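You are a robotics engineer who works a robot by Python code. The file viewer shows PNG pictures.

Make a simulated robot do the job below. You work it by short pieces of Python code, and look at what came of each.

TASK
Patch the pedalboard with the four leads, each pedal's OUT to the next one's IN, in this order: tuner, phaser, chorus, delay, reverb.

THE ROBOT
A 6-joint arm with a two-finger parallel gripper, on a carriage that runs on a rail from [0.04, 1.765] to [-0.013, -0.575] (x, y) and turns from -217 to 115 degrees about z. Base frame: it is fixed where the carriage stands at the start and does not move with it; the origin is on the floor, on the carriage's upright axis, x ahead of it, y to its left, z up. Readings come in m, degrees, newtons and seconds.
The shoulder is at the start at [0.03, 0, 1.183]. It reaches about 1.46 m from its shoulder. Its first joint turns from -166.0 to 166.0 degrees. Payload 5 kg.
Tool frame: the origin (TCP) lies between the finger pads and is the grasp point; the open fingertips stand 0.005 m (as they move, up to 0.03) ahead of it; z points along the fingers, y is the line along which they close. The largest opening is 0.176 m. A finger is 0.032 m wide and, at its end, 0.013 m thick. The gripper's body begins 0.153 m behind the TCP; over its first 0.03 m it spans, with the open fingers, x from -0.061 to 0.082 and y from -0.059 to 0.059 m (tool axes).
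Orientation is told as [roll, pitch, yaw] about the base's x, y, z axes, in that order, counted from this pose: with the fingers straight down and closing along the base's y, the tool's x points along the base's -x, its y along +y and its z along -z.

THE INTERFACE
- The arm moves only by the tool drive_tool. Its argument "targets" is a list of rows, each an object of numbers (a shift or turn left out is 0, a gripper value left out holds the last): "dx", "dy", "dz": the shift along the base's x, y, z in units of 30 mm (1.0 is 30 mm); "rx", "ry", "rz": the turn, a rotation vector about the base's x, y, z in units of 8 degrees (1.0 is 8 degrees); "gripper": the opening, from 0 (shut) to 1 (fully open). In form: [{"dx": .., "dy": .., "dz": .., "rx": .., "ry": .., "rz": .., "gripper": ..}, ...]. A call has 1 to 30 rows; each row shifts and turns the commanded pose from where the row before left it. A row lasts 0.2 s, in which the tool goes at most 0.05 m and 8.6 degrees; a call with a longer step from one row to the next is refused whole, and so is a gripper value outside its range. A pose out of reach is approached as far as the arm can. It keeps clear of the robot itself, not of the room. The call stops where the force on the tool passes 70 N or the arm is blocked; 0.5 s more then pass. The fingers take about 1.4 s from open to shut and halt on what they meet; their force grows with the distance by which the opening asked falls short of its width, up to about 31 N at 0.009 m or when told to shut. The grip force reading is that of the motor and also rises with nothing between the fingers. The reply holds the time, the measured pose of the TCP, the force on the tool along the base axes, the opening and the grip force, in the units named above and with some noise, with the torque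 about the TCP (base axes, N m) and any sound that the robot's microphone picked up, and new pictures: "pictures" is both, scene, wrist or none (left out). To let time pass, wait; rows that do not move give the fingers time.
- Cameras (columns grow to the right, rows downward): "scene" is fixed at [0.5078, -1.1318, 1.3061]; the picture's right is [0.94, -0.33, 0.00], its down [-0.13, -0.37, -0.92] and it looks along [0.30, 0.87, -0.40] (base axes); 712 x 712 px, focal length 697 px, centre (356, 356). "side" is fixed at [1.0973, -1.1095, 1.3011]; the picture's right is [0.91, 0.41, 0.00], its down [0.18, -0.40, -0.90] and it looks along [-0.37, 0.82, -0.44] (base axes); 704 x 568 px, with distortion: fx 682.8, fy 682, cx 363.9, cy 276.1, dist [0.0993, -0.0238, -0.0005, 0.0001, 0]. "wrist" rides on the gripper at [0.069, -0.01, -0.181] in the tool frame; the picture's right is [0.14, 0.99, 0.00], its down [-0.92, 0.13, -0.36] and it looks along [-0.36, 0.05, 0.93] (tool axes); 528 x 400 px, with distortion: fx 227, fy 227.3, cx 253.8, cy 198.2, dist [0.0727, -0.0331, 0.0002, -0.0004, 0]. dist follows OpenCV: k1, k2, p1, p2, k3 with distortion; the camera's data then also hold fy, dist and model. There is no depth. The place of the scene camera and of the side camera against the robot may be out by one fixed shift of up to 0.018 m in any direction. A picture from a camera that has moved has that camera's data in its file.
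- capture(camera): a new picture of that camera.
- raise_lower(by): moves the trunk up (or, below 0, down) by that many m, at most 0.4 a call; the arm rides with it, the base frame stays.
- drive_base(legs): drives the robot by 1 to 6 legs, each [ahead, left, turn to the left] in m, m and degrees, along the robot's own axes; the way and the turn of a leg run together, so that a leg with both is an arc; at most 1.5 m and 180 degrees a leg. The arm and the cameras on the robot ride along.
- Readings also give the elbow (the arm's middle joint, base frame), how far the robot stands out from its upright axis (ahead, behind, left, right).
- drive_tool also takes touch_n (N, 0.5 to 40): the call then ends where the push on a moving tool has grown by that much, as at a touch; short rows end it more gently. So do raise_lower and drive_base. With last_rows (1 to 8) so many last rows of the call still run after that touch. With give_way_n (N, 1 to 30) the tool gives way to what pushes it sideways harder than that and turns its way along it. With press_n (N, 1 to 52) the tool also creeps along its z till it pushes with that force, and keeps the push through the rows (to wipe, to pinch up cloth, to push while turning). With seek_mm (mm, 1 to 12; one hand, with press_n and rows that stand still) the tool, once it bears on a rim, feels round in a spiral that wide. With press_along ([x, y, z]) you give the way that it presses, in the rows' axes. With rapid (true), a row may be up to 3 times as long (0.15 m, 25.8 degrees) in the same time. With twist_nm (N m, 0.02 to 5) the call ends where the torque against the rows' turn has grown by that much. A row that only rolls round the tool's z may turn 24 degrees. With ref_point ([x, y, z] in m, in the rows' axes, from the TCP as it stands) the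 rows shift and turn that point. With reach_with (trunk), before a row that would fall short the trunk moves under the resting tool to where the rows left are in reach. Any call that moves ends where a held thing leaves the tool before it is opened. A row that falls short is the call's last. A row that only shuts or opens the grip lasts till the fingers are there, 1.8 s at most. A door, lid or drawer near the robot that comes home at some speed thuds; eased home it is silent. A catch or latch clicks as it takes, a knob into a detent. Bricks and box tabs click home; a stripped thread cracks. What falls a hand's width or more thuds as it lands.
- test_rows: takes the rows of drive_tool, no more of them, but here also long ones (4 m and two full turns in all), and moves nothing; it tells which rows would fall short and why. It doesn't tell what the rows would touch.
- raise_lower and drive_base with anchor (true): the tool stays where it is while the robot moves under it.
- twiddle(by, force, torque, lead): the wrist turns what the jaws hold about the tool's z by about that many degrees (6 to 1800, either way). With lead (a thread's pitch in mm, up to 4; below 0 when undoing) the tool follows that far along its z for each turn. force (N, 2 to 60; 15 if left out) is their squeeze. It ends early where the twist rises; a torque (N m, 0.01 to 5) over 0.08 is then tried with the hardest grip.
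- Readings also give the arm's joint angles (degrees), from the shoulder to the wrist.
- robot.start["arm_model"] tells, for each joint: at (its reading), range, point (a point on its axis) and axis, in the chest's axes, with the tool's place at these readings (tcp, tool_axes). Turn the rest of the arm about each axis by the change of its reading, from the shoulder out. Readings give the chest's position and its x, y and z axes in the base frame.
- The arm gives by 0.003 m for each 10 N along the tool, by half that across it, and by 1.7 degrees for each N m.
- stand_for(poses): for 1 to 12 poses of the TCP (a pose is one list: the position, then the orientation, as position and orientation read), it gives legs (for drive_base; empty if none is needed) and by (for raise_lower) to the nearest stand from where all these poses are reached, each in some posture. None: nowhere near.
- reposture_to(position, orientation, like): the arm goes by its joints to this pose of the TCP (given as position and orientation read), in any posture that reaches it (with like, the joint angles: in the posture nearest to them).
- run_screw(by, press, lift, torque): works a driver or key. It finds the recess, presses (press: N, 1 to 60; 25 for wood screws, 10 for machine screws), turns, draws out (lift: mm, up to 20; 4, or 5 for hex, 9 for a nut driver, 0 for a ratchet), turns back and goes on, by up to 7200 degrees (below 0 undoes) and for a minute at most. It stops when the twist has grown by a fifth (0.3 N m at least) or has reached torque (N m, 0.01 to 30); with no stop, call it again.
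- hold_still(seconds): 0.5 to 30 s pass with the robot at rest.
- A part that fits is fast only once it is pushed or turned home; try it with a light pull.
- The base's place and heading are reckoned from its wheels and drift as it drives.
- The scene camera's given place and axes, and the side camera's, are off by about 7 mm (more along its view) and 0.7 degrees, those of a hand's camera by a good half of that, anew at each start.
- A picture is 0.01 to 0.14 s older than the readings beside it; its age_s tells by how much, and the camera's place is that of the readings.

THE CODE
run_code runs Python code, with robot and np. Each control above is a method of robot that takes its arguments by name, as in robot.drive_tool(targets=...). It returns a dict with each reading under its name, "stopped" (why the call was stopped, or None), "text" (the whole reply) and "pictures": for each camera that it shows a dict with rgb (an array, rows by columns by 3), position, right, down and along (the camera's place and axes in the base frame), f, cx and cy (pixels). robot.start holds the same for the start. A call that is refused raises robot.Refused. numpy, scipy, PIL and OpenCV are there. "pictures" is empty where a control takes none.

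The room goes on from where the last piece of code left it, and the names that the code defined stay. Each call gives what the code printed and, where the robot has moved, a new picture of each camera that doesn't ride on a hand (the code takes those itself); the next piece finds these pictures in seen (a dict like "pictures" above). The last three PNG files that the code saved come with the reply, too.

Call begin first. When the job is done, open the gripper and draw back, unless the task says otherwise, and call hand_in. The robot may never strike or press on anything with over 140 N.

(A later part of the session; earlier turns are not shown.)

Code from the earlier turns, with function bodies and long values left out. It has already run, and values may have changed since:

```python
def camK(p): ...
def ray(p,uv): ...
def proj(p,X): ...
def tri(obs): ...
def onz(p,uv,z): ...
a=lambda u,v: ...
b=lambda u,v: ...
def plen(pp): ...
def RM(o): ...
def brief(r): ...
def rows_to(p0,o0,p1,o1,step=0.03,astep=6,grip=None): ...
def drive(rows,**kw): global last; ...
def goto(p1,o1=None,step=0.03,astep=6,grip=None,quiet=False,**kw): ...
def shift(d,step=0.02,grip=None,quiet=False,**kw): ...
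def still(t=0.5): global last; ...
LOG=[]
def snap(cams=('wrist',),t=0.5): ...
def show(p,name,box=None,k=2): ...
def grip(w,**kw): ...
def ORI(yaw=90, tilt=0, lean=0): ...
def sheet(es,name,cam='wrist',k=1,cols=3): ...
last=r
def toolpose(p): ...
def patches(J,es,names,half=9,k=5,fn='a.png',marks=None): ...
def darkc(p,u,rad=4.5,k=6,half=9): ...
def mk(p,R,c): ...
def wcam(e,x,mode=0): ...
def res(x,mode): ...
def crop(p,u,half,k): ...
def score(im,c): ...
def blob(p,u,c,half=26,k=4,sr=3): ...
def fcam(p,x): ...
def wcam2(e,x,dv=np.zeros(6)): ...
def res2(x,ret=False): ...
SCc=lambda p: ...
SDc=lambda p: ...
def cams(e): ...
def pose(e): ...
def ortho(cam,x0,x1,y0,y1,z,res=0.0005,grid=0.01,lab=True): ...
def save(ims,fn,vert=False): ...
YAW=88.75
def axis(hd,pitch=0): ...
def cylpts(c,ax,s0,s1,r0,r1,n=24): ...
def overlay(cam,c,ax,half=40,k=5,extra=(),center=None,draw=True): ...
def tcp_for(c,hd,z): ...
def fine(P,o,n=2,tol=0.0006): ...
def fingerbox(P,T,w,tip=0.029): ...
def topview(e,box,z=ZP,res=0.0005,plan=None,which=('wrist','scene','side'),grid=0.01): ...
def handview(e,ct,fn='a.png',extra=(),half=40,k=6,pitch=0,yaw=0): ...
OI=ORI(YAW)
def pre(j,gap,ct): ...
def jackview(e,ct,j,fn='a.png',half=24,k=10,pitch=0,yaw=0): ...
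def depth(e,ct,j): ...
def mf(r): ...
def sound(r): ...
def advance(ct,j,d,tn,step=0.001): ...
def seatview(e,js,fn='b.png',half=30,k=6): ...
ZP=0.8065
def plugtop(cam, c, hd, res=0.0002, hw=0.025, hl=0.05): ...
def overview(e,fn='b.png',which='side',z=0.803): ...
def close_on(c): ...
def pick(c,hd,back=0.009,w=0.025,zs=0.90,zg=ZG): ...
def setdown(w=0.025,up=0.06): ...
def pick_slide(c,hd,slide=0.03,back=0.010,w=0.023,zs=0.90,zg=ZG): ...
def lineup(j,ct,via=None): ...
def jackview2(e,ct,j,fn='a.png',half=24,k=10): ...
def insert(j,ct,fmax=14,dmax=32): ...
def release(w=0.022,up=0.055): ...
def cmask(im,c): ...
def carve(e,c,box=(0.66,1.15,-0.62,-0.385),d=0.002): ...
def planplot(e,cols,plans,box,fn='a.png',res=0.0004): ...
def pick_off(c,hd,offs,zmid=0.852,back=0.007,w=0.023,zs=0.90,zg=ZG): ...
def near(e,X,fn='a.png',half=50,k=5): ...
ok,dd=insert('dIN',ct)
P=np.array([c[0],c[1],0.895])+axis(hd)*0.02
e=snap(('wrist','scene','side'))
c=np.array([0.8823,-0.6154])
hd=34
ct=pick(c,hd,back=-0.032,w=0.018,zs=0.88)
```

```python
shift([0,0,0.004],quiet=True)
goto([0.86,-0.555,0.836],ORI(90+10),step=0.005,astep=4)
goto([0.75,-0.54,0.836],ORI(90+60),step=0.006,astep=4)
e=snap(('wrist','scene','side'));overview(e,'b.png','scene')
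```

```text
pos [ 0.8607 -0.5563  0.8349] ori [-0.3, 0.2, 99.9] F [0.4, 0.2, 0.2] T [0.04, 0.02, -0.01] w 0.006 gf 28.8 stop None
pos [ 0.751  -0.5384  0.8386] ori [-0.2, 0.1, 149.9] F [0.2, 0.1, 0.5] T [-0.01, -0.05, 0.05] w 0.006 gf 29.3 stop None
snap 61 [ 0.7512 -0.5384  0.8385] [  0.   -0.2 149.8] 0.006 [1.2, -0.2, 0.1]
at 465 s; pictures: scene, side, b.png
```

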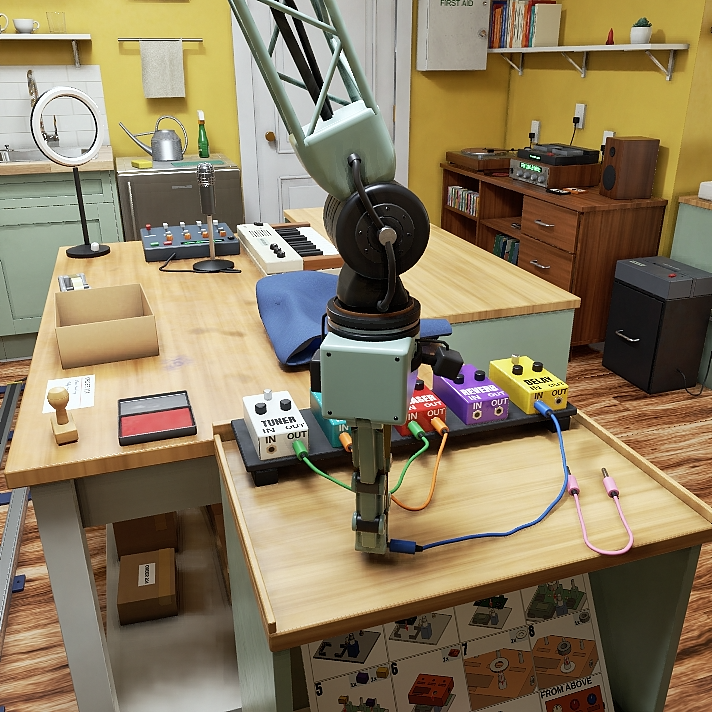

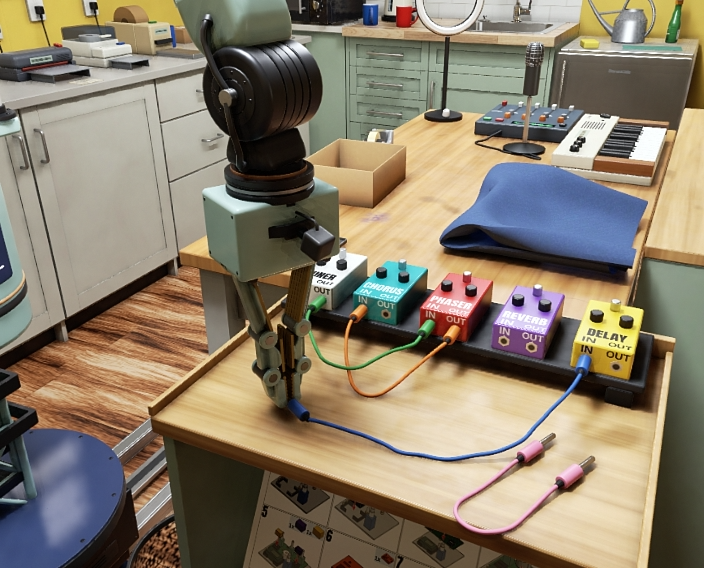

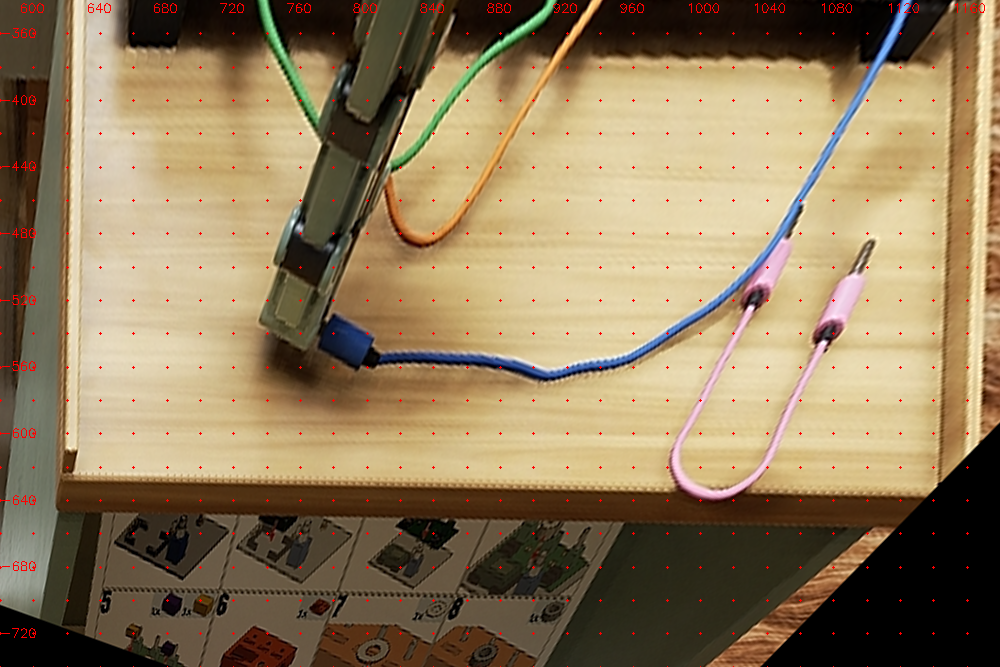

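```python
goto([0.755,-0.525,0.834],ORI(90+55),step=0.004,astep=3)
r=shift([0,0,-0.006],step=0.001,touch_n=3,quiet=True);brief(r)
if r['stopped']: shift([0,0,0.001],quiet=True)
grip(0.018);still(1.5)
e=snap(('wrist','scene','side'));handview(e,ct)
```

```text
pos [ 0.7549 -0.5249  0.8332] ori [0.1, 0.3, 145.5] F [0.5, -0.7, -0.3] T [0.01, 0.03, -0.02] w 0.006 gf 28.8 stop None
pos [ 0.7549 -0.5248  0.8301] ori [0.1, 0.3, 145.5] F [0.1, 0.1, 0.3] T [0.0, -0.04, 0.0] w 0.006 gf 29.8 stop stopped in row 6: the force on the tool changed by as much as was asked; the commanded pose now lies on the row's line, as far along as the tool got
pos [ 0.7552 -0.5251  0.8327] ori [0.1, 0.3, 145.5] F [-1.2, -0.1, -0.7] T [0.01, -0.01, 0.01] w 0.0181 gf 0.0 stop None
snap 62 [ 0.7552 -0.5251  0.8327] [  0.1   0.3 145.5] 0.0181 [-0.3, 0.8, -0.6]
at 473 s; pictures: scene, side, a.png
```

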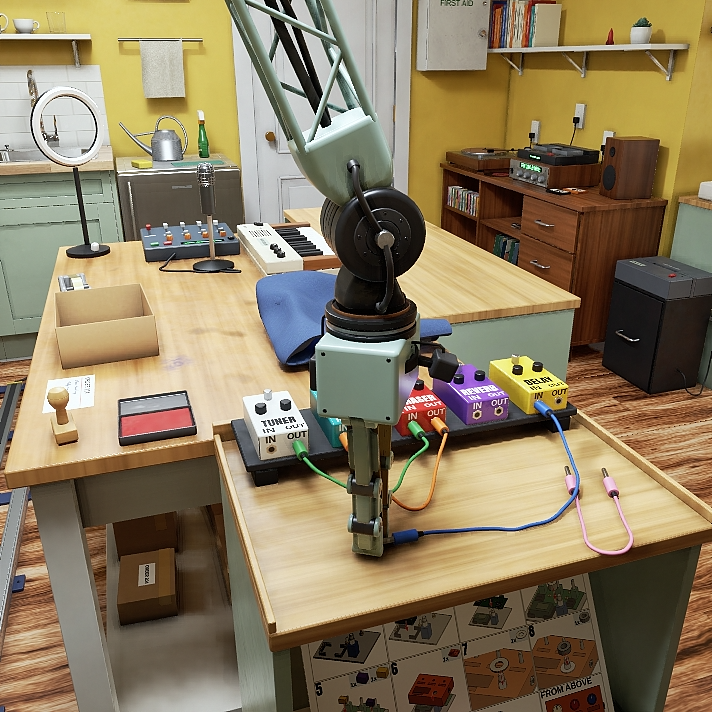

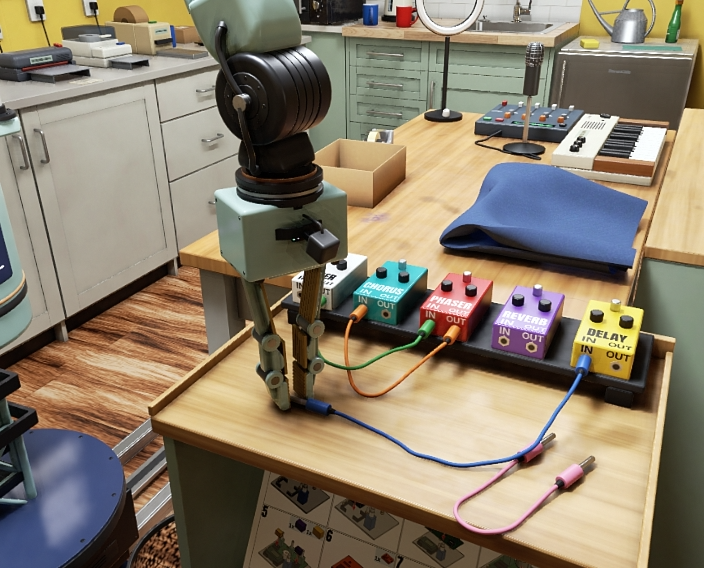

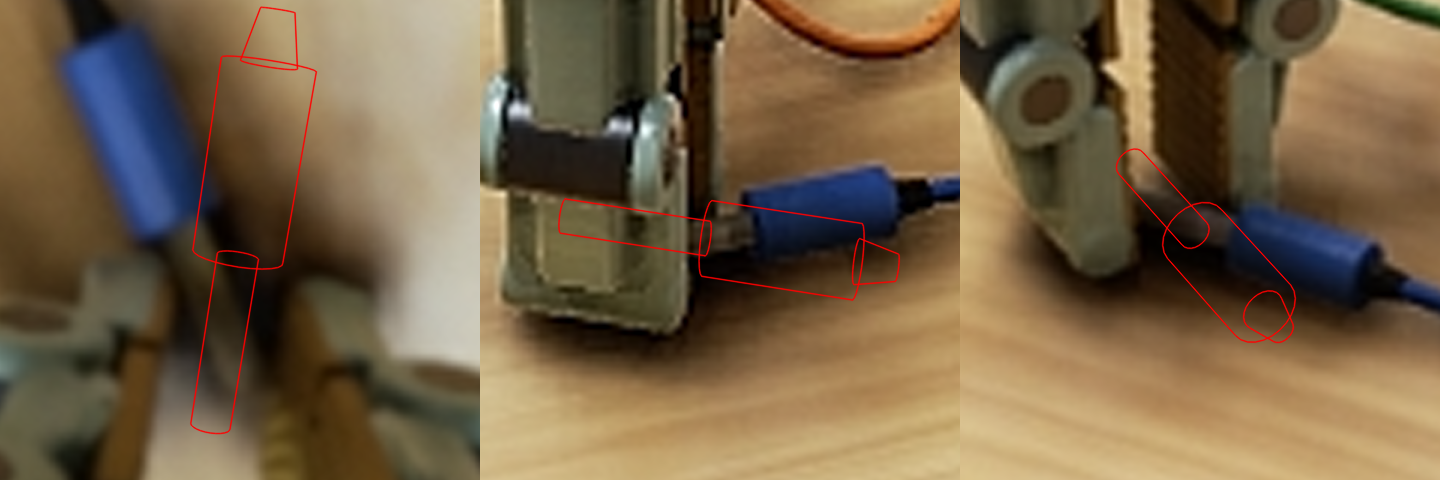

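```python
grip(0.04);still(1.0)
e=snap(('wrist','scene','side'));print(last['joint angles'])
save(topview(e,(0.72,0.86,-0.60,-0.47),res=0.0003),'a.png')
```

```text
pos [ 0.7552 -0.5251  0.8327] ori [0.1, 0.3, 145.5] F [-0.1, -0.3, -0.7] T [-0.01, -0.01, 0.01] w 0.0398 gf 0.0 stop None
snap 63 [ 0.7552 -0.5251  0.8327] [  0.1   0.3 145.5] 0.0398 [1.0, 0.4, -0.6]
[7.5, 48.4, 0.0, 108.8, -0.5, 22.6, -152.2]
at 475 s; pictures: scene, side, a.png
```

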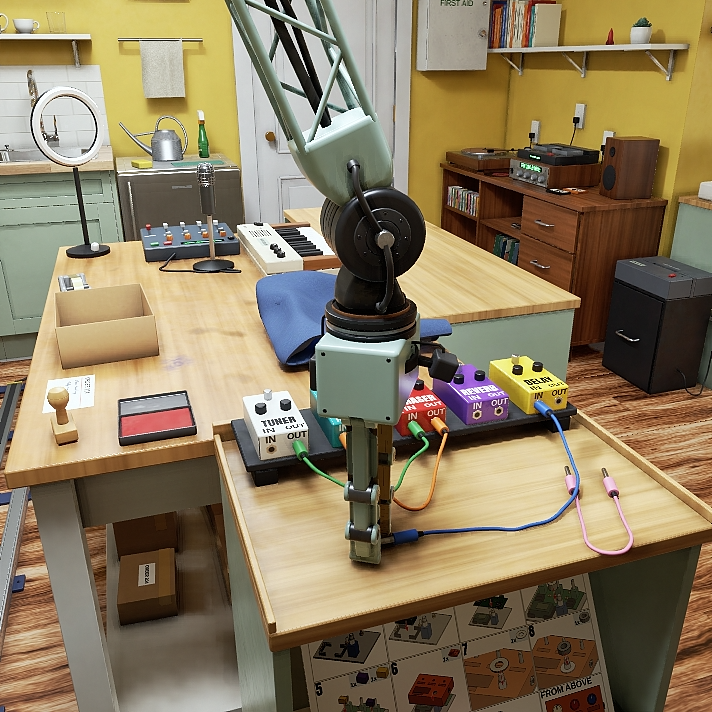

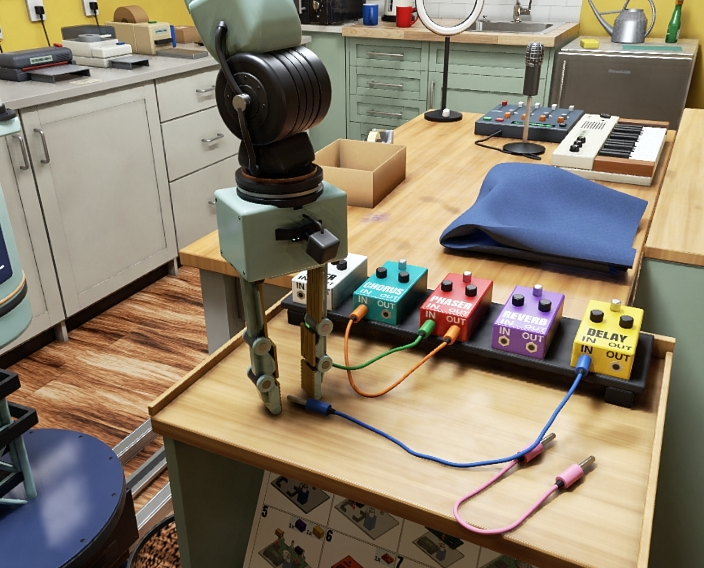

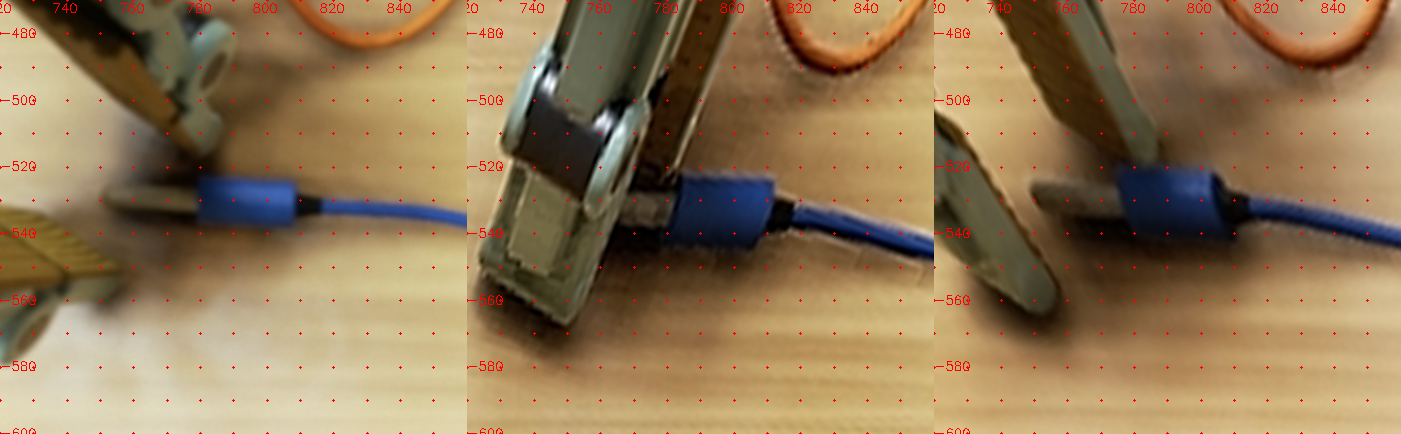

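```python
c=np.array([0.7922,-0.5307]);hd=-72.5
shift([0,0,0.03],step=0.006,quiet=True)
cc=c+np.array([0.0,0.002])
ct=pick(cc,hd,back=0.009,w=0.034,zs=0.865)
if ct is not None: handview(LOG[-1],ct)
```

```text
pos [ 0.8008 -0.5329  0.8297] ori [0.0, 0.1, 162.9] F [0.0, 0.2, 0.4] T [-0.01, -0.01, -0.01] w 0.0139 gf 30.4 stop None
snap 64 [ 0.8008 -0.5329  0.8297] [  0.    0.1 162.9] 0.0139 [-0.7, 0.1, -0.1]
ct [-0.0087 -0.0002  0.0235]
at 484 s; pictures: scene, side, a.png
```

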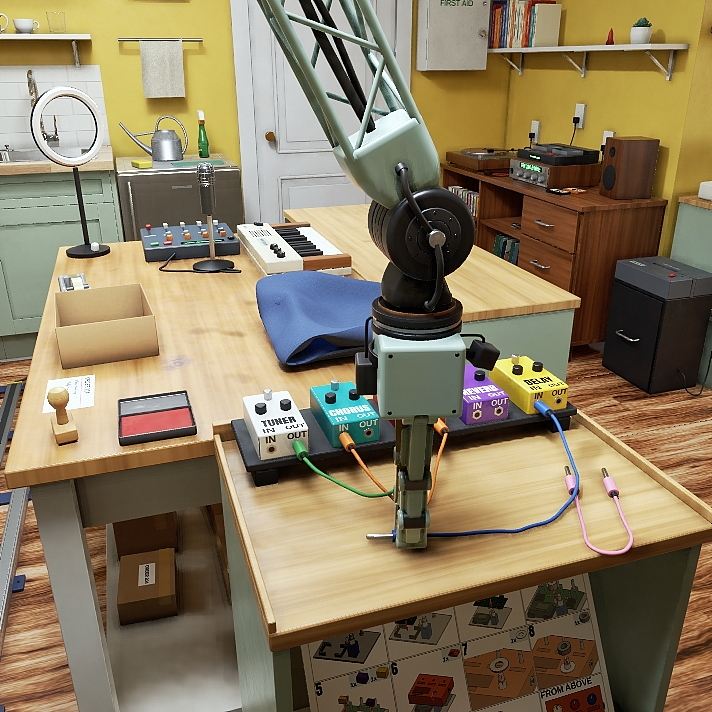

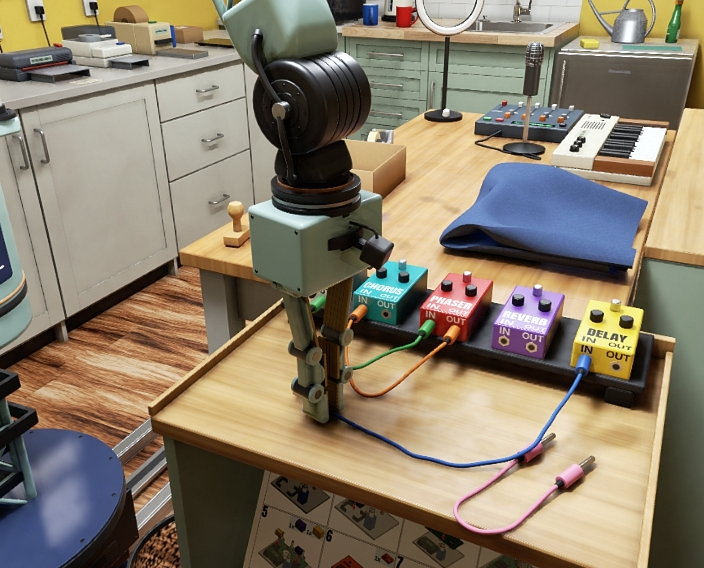

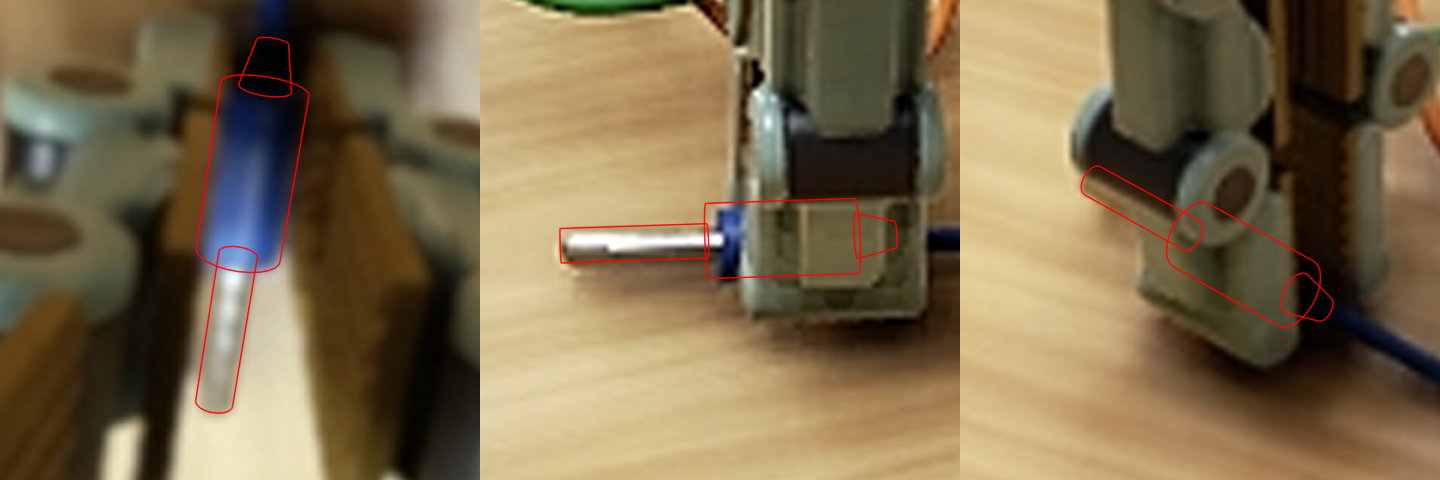

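```python
ct=np.array([-0.0087,0.0003,0.0228])
goto([0.805,-0.525,0.895],ORI(150),step=0.008,astep=4)
goto([0.812,-0.44,0.895],OI,step=0.008,astep=4)
lineup('cOUT',ct)
```

```text
pos [ 0.8062 -0.5222  0.8962] ori [0.1, -0.1, 150.3] F [-0.4, 0.2, 0.4] T [0.01, 0.0, 0.0] w 0.0139 gf 29.9 stop None
pos [ 0.8115 -0.4417  0.8942] ori [-0.1, 0.1, 88.7] F [0.4, -0.4, -0.4] T [0.0, 0.04, 0.01] w 0.0139 gf 30.5 stop None
pos [ 0.8114 -0.4344  0.8738] ori [-0.1, -0.1, 88.2] F [0.3, -0.2, -0.8] T [0.0, 0.0, -0.01] w 0.0139 gf 30.3 stop None
snap 65 [ 0.8097 -0.423   0.8764] [ 0.  -0.1 88.6] 0.0139 [0.6, -0.2, -0.4]
depth [-0.9 -4.8  1.7]
at 496 s; pictures: scene, side, a.png
```

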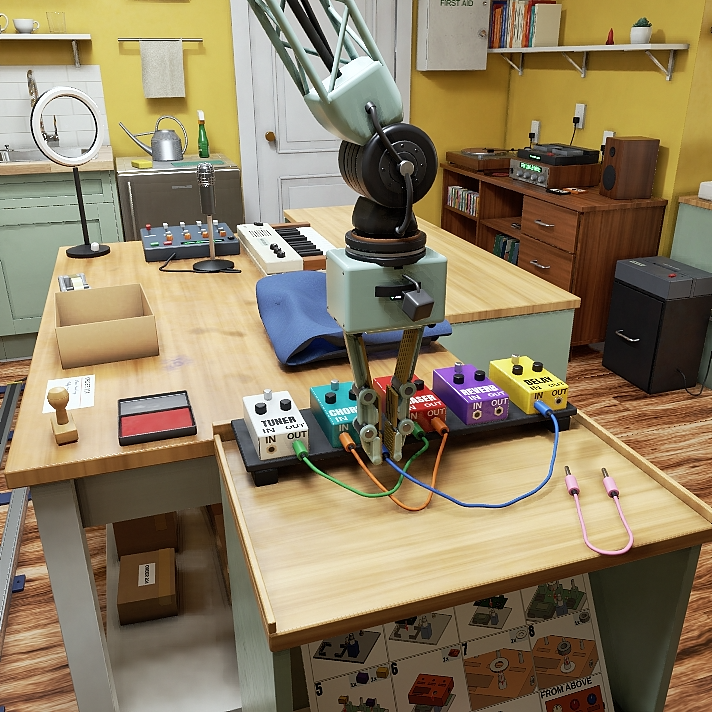

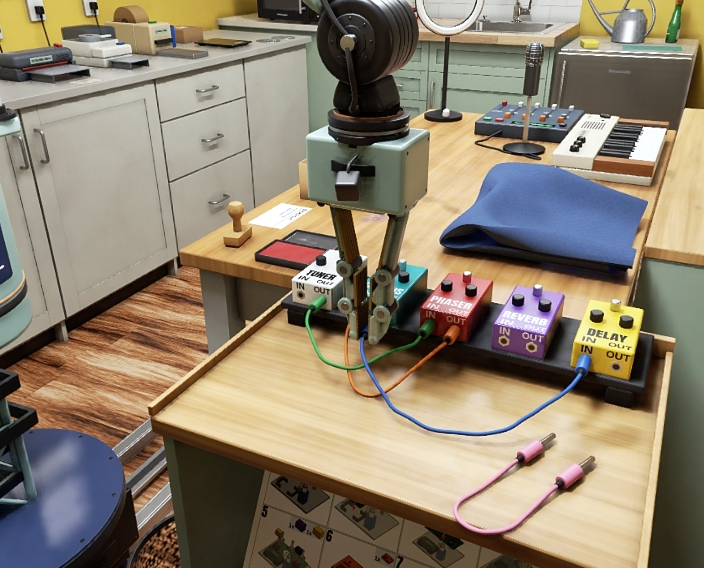

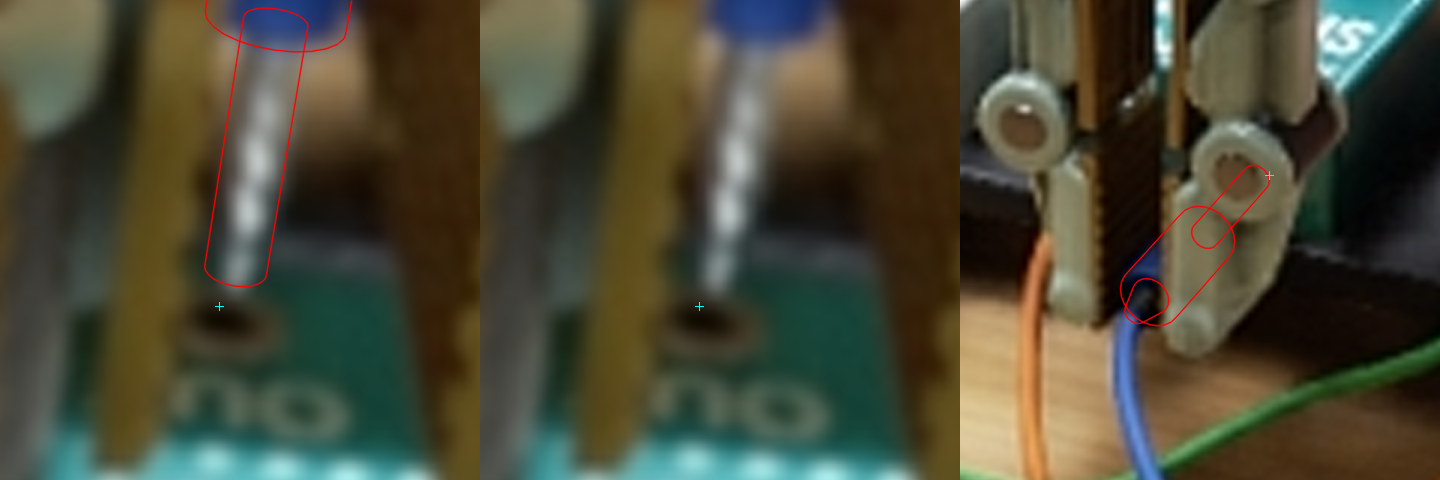

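```python
shift([0.0003,0,-0.0005],quiet=True)
ok,dd=insert('cOUT',ct);print(ok,dd)
if ok:
    release(w=0.019)
    goto([1.0,-0.49,0.94],ORI(YAW),grip=0.9,quiet=True)
    e=snap(('wrist','scene','side'));seatview(e,['cOUT','dIN'])
    planplot(e,'b',[],(0.78,1.16,-0.64,-0.35),res=0.0005)
```

```text
depth [-1.1 -1.6  0.8] Fend [-0.6, 0.5, -1.4] F [ 0.49  0.4  -0.21] T [0.0, 0.0, -0.03] w 0.0139  [] []
depth [ 0.1  2.9 -0.4] Fend [1.3, -0.8, -1.3] F [ 1.09 -1.49 -1.04] T [-0.1, -0.04, -0.05] w 0.0139  [] []
depth [ 0.1  6.3 -0.8] Fend [-1.9, -1.8, -2.7] F [-1.34 -1.5  -2.78] T [-0.15, 0.03, 0.09] w 0.0139  [] []
depth [-0.1 10.9 -0.2] Fend [0.9, -2.4, -0.2] F [ 0.63 -2.38 -0.02] T [-0.02, -0.01, -0.06] w 0.0139  [] []
depth [-0.6 14.4 -0.7] Fend [1.8, -3.0, 0.4] F [ 1.64 -3.02 -0.12] T [-0.03, -0.04, -0.06] w 0.0139  [] []
depth [-1.  17.2 -0.4] Fend [-1.5, -3.7, -0.2] F [-1.09 -4.09  0.1 ] T [-0.1, 0.0, 0.07] w 0.0139  [] []
depth [-0.6 19.8 -0.1] Fend [-0.2, -9.5, -0.5] F [ -0.44 -10.59   0.51] T [-0.22, -0.03, 0.0] w 0.0139  [] []
depth [ 0.2 24.3 -1. ] Fend [0.4, -9.1, 0.1] F [ 0.02 -8.79  0.18] T [-0.2, 0.03, -0.02] w 0.0139  [] []
depth [-0.7 26.1 -0.2] Fend [0.0, -8.8, -0.4] F [-0.23 -8.91  0.06] T [-0.21, -0.02, 0.03] w 0.0139  [] []
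depth [-0.4 28.5 -0.8] Fend [-0.5, -9.2, -0.3] F [ 0.27 -9.03 -0.15] T [-0.21, 0.0, 0.05] w 0.0139  [] []
depth [-0.4 30.1  0.2] Fend [-0.1, -8.8, 0.3] F [ 0.3  -9.06 -0.2 ] T [-0.2, -0.01, 0.01] w 0.0139  ['heard: snap'] []
depth [-0.4 30.1  0.2] Fend [0.1, -10.9, 0.2] F [ -0.08 -11.59  -0.04] T [-0.28, -0.01, 0.02] w 0.0139  [] []
depth [-0.5 29.5 -0.6] Fend [2.0, -15.4, 0.1] F [  1.78 -15.89   0.  ] T [-0.34, -0.04, -0.07] w 0.0139  [] []
True [-0.5 29.5 -0.6]
relaxed [  1.25 -10.06  -0.18]
pos [ 0.8113 -0.3874  0.8749] ori [-0.2, 0.0, 88.7] F [0.1, 0.8, 0.1] T [-0.02, 0.0, 0.0] w 0.0183 gf 0.0 stop None
pos [ 0.8118 -0.3848  0.9304] ori [-0.3, 0.0, 88.6] F [-0.2, -0.6, 0.9] T [0.0, 0.0, 0.0] w 0.0183 gf 0.0 stop None
snap 66 [ 0.9978 -0.4902  0.9411] [ 0.2  0.1 88.7] 0.1585 [0.6, -0.1, 0.0]
at 533 s; pictures: scene, side, b.png, a.png
```

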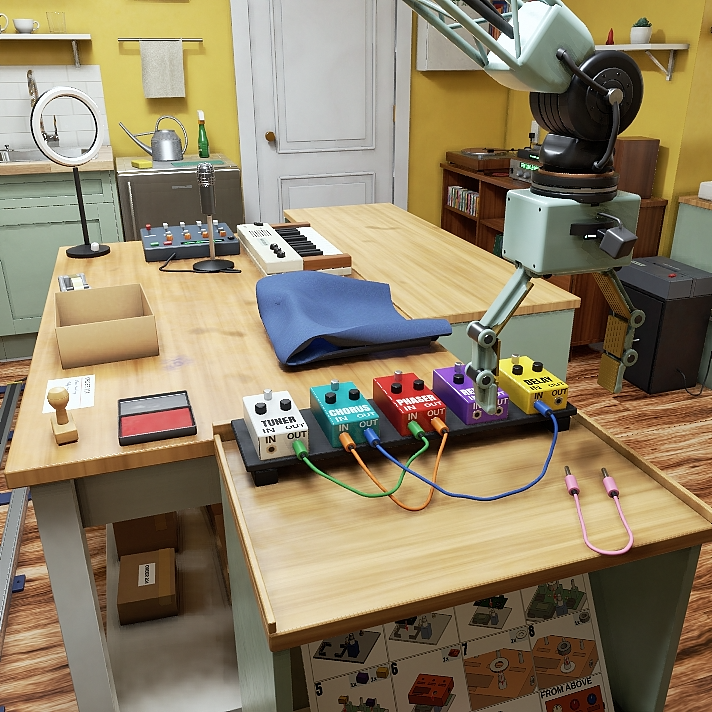

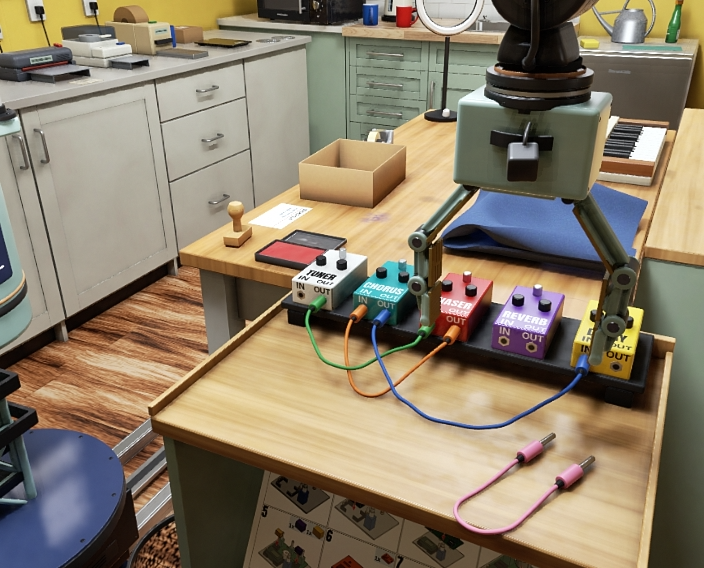

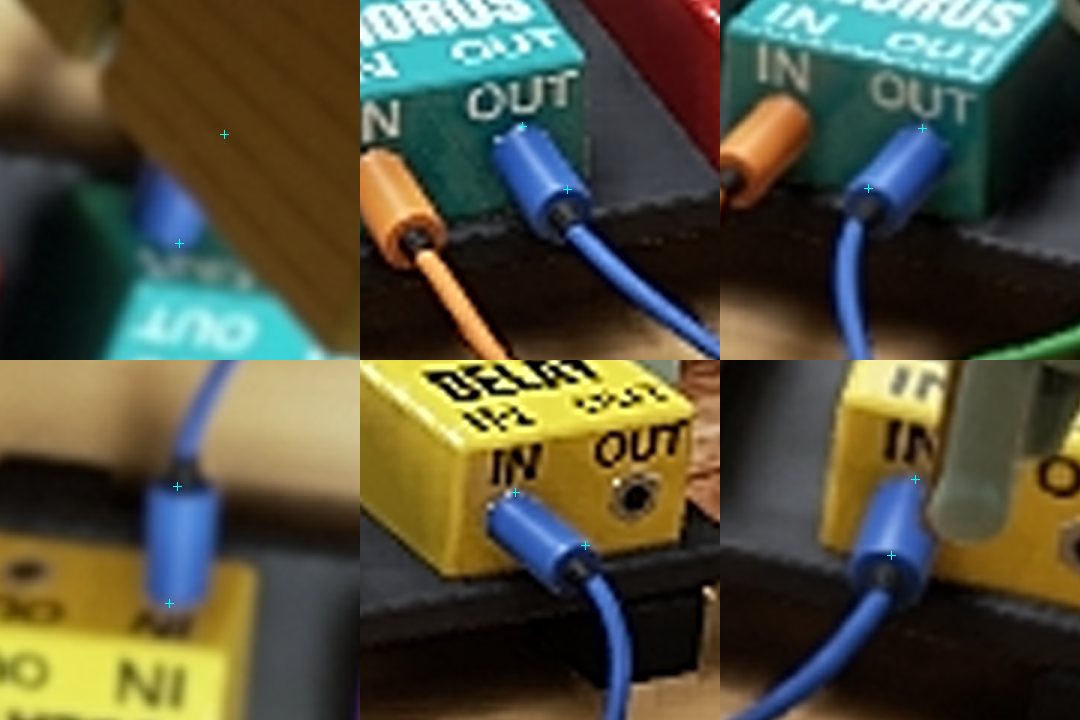

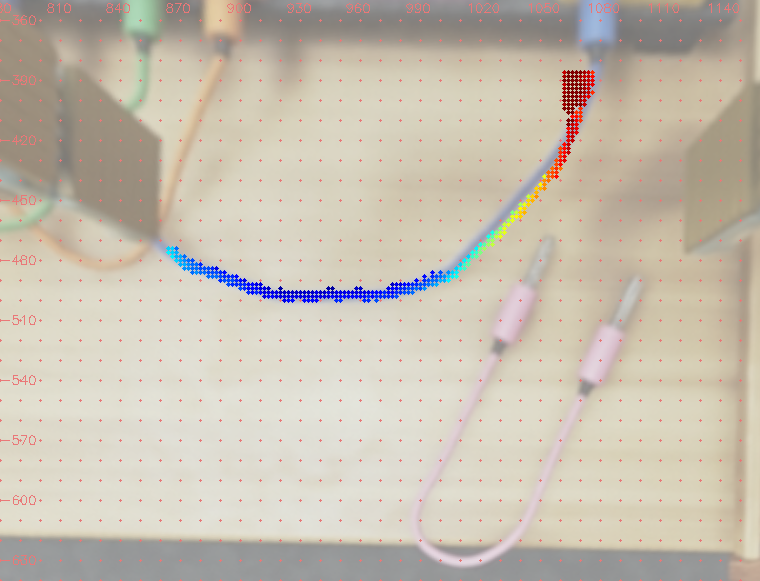

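```python
c=np.array([1.0368,-0.5065]);hd=25
save([plugtop(cams(e)[n],c,hd,hw=0.035) for n in ('wrist','side','scene')],'b.png')
ct=pick(c,hd,back=0.010,w=0.023)
if ct is not None: handview(LOG[-1],ct)
```

```text
pos [ 1.0315 -0.5157  0.8321] ori [0.2, -0.1, 65.1] F [-0.1, 0.4, -0.6] T [0.0, 0.0, 0.04] w 0.0138 gf 30.7 stop None
snap 67 [ 1.0315 -0.5156  0.8321] [ 0.2 -0.1 65.1] 0.0138 [-0.2, -0.2, 0.4]
ct [-0.0107 -0.0009  0.0257]
at 543 s; pictures: scene, side, b.png, a.png
```

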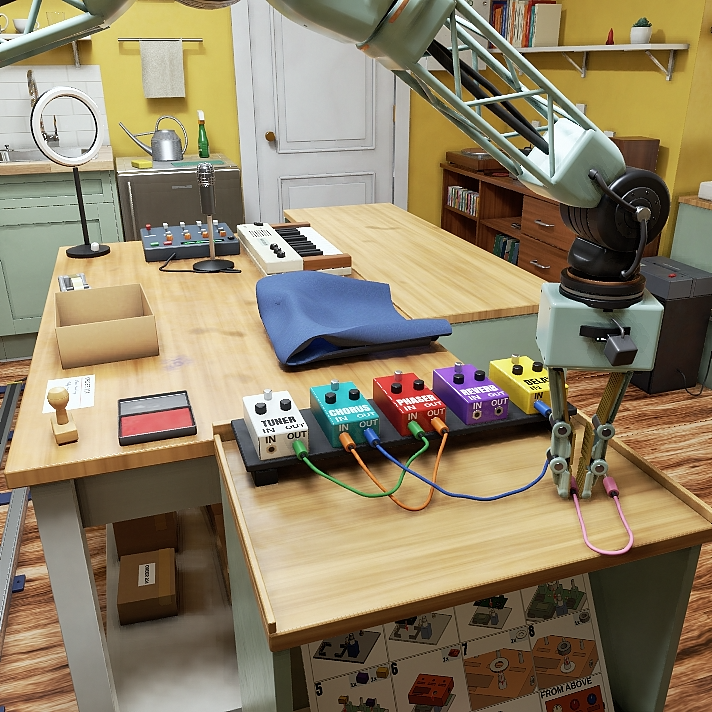

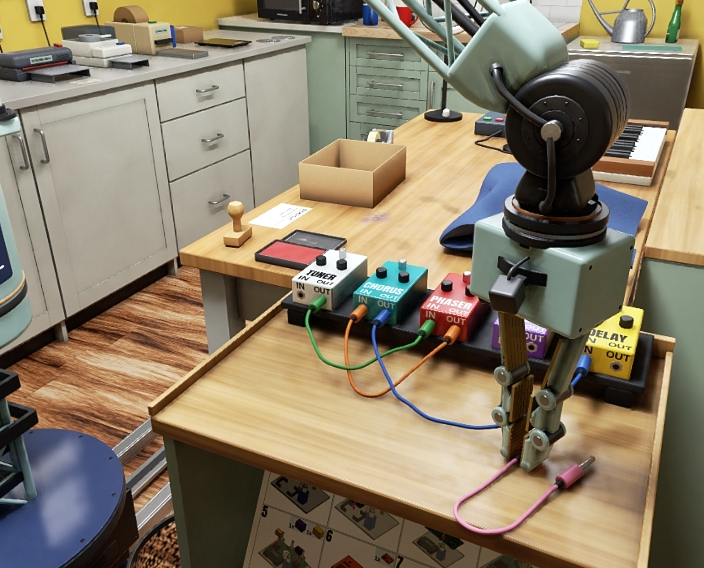

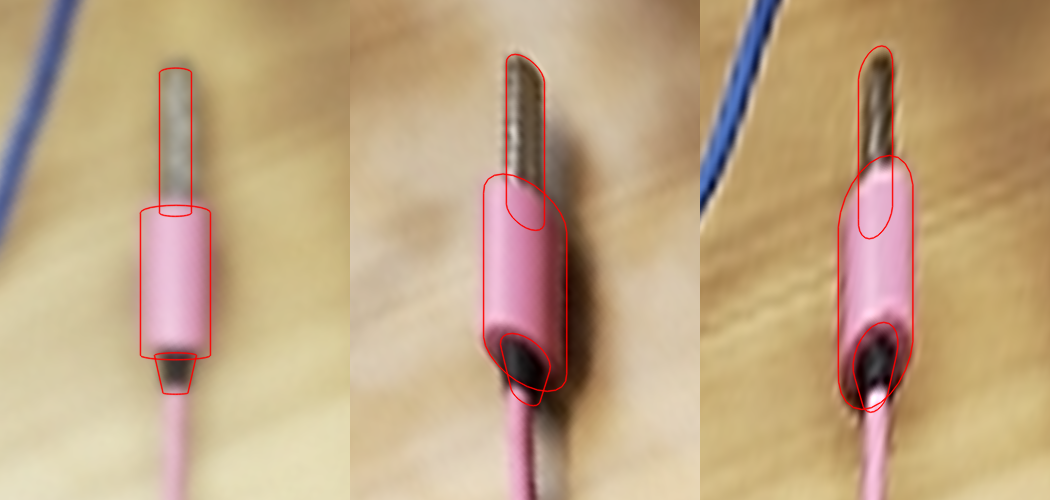

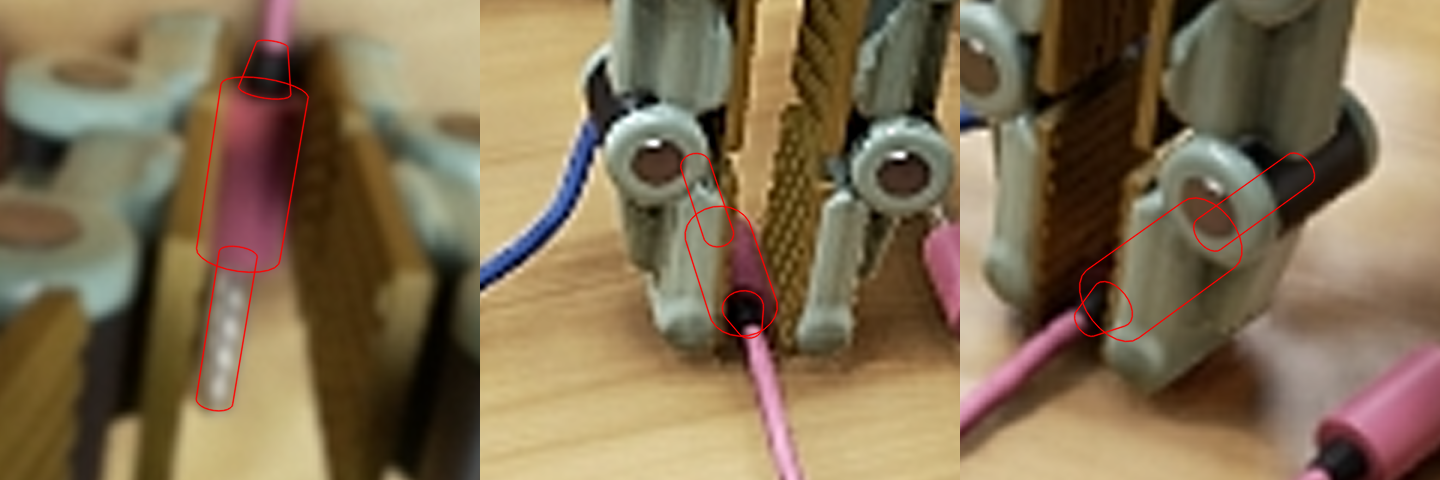

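```python
ct=np.array([-0.0122,0.0003,0.0245])
goto([1.035,-0.515,0.885],ORI(90-15),step=0.006,astep=3)
goto([1.025,-0.455,0.885],ORI(90+5),step=0.006,astep=3)
e=snap(('wrist','scene','side'));im1=ortho(cams(e)['side'],0.92,1.16,-0.64,-0.35,ZP,0.0005,0.02)
goto([0.972,-0.445,0.878],OI,step=0.005,astep=3)
e=snap(('wrist','scene','side'));save([im1]+topview(e,(0.92,1.16,-0.64,-0.35),res=0.0005,grid=0.02,which=('wrist','side')),'b.png')
```

```text
pos [ 1.0351 -0.5151  0.884 ] ori [-0.3, -0.2, 75.1] F [0.2, -1.2, -0.4] T [0.0, -0.05, 0.02] w 0.0138 gf 31.2 stop None
pos [ 1.0251 -0.4533  0.8875] ori [-0.1, 0.5, 94.7] F [-0.1, 0.2, -0.2] T [-0.03, -0.01, 0.03] w 0.0138 gf 31.0 stop None
snap 68 [ 1.0257 -0.4538  0.8868] [ 0.   0.3 94.8] 0.0138 [-0.1, -0.2, 0.0]
pos [ 0.9714 -0.4453  0.8758] ori [0.3, -0.2, 89.3] F [0.3, 0.1, -0.7] T [0.01, 0.01, 0.0] w 0.0138 gf 31.1 stop None
snap 69 [ 0.9709 -0.4453  0.8761] [-0.1  0.1 88.6] 0.0138 [-0.3, 0.0, 0.1]
at 552 s; pictures: scene, side, b.png
```

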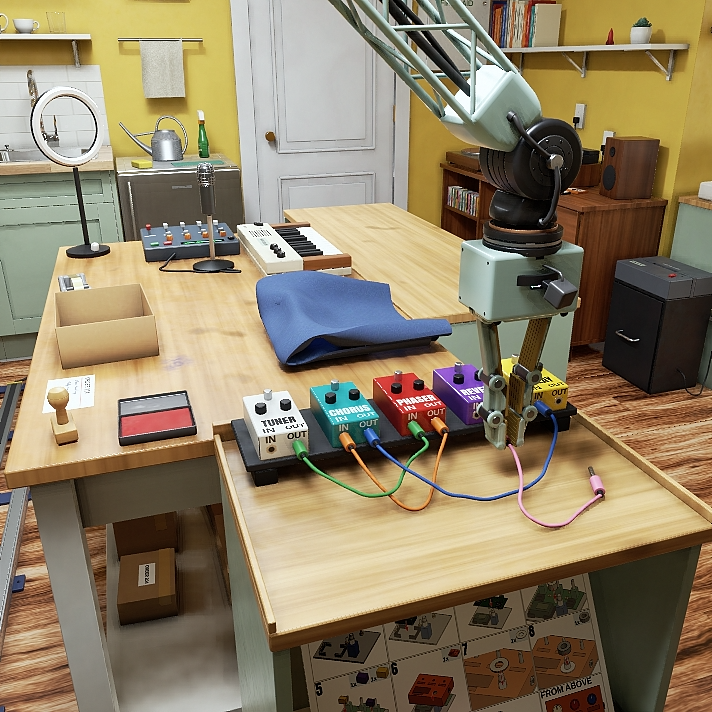

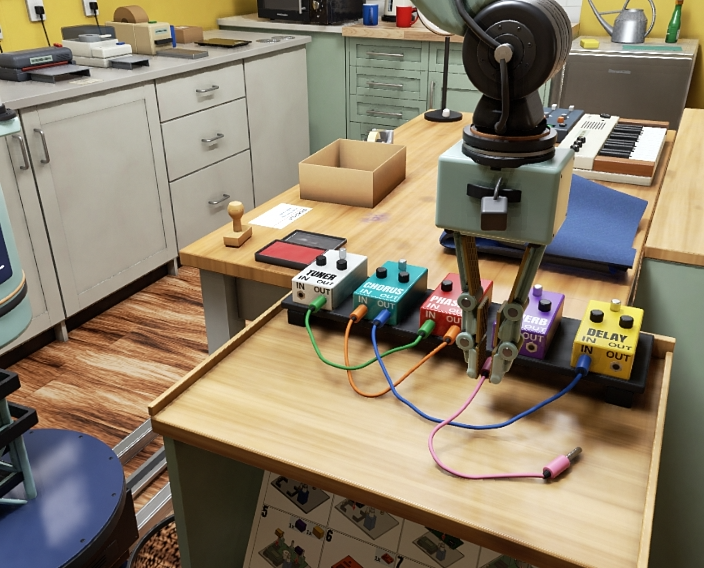

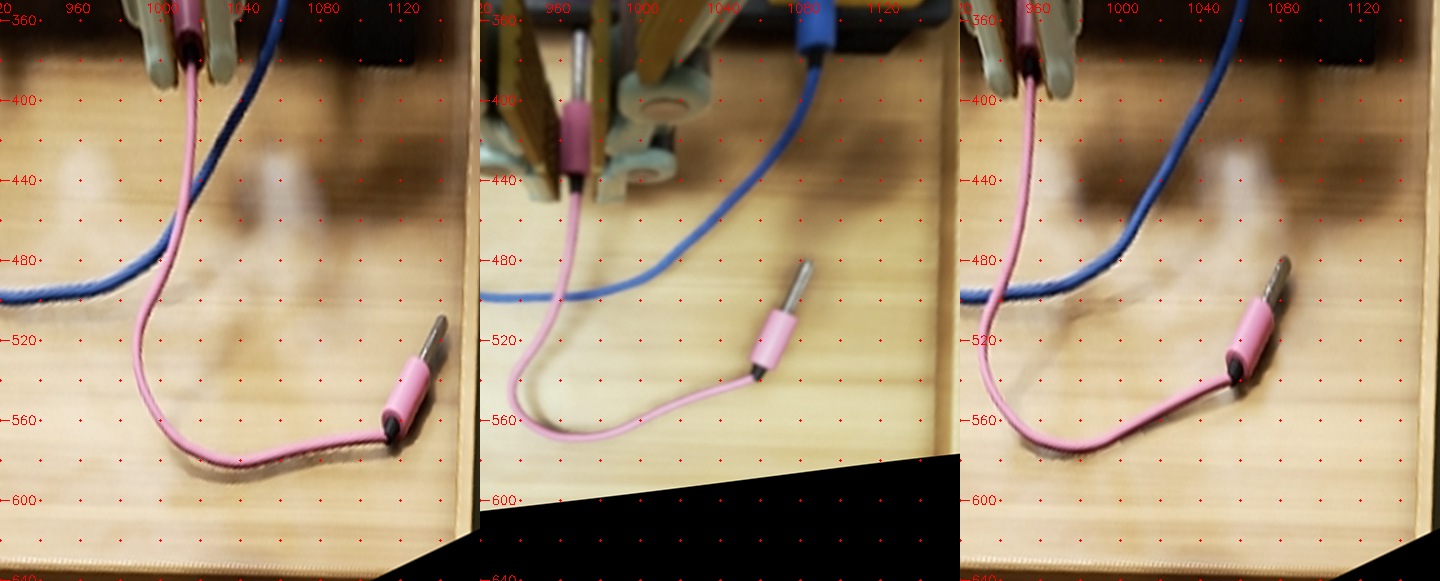

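```python
lineup('rIN',ct)
```

```text
pos [ 0.971  -0.4422  0.8766] ori [-0.2, 0.1, 89.3] F [-0.9, -0.4, 0.0] T [-0.05, -0.01, 0.0] w 0.0138 gf 30.7 stop None
snap 70 [ 0.9718 -0.4304  0.8767] [-0.1  0.1 88.7] 0.0138 [0.4, 0.5, 0.7]
depth [ 1.3 -6.2  0.5]
at 557 s; pictures: scene, side, a.png
```

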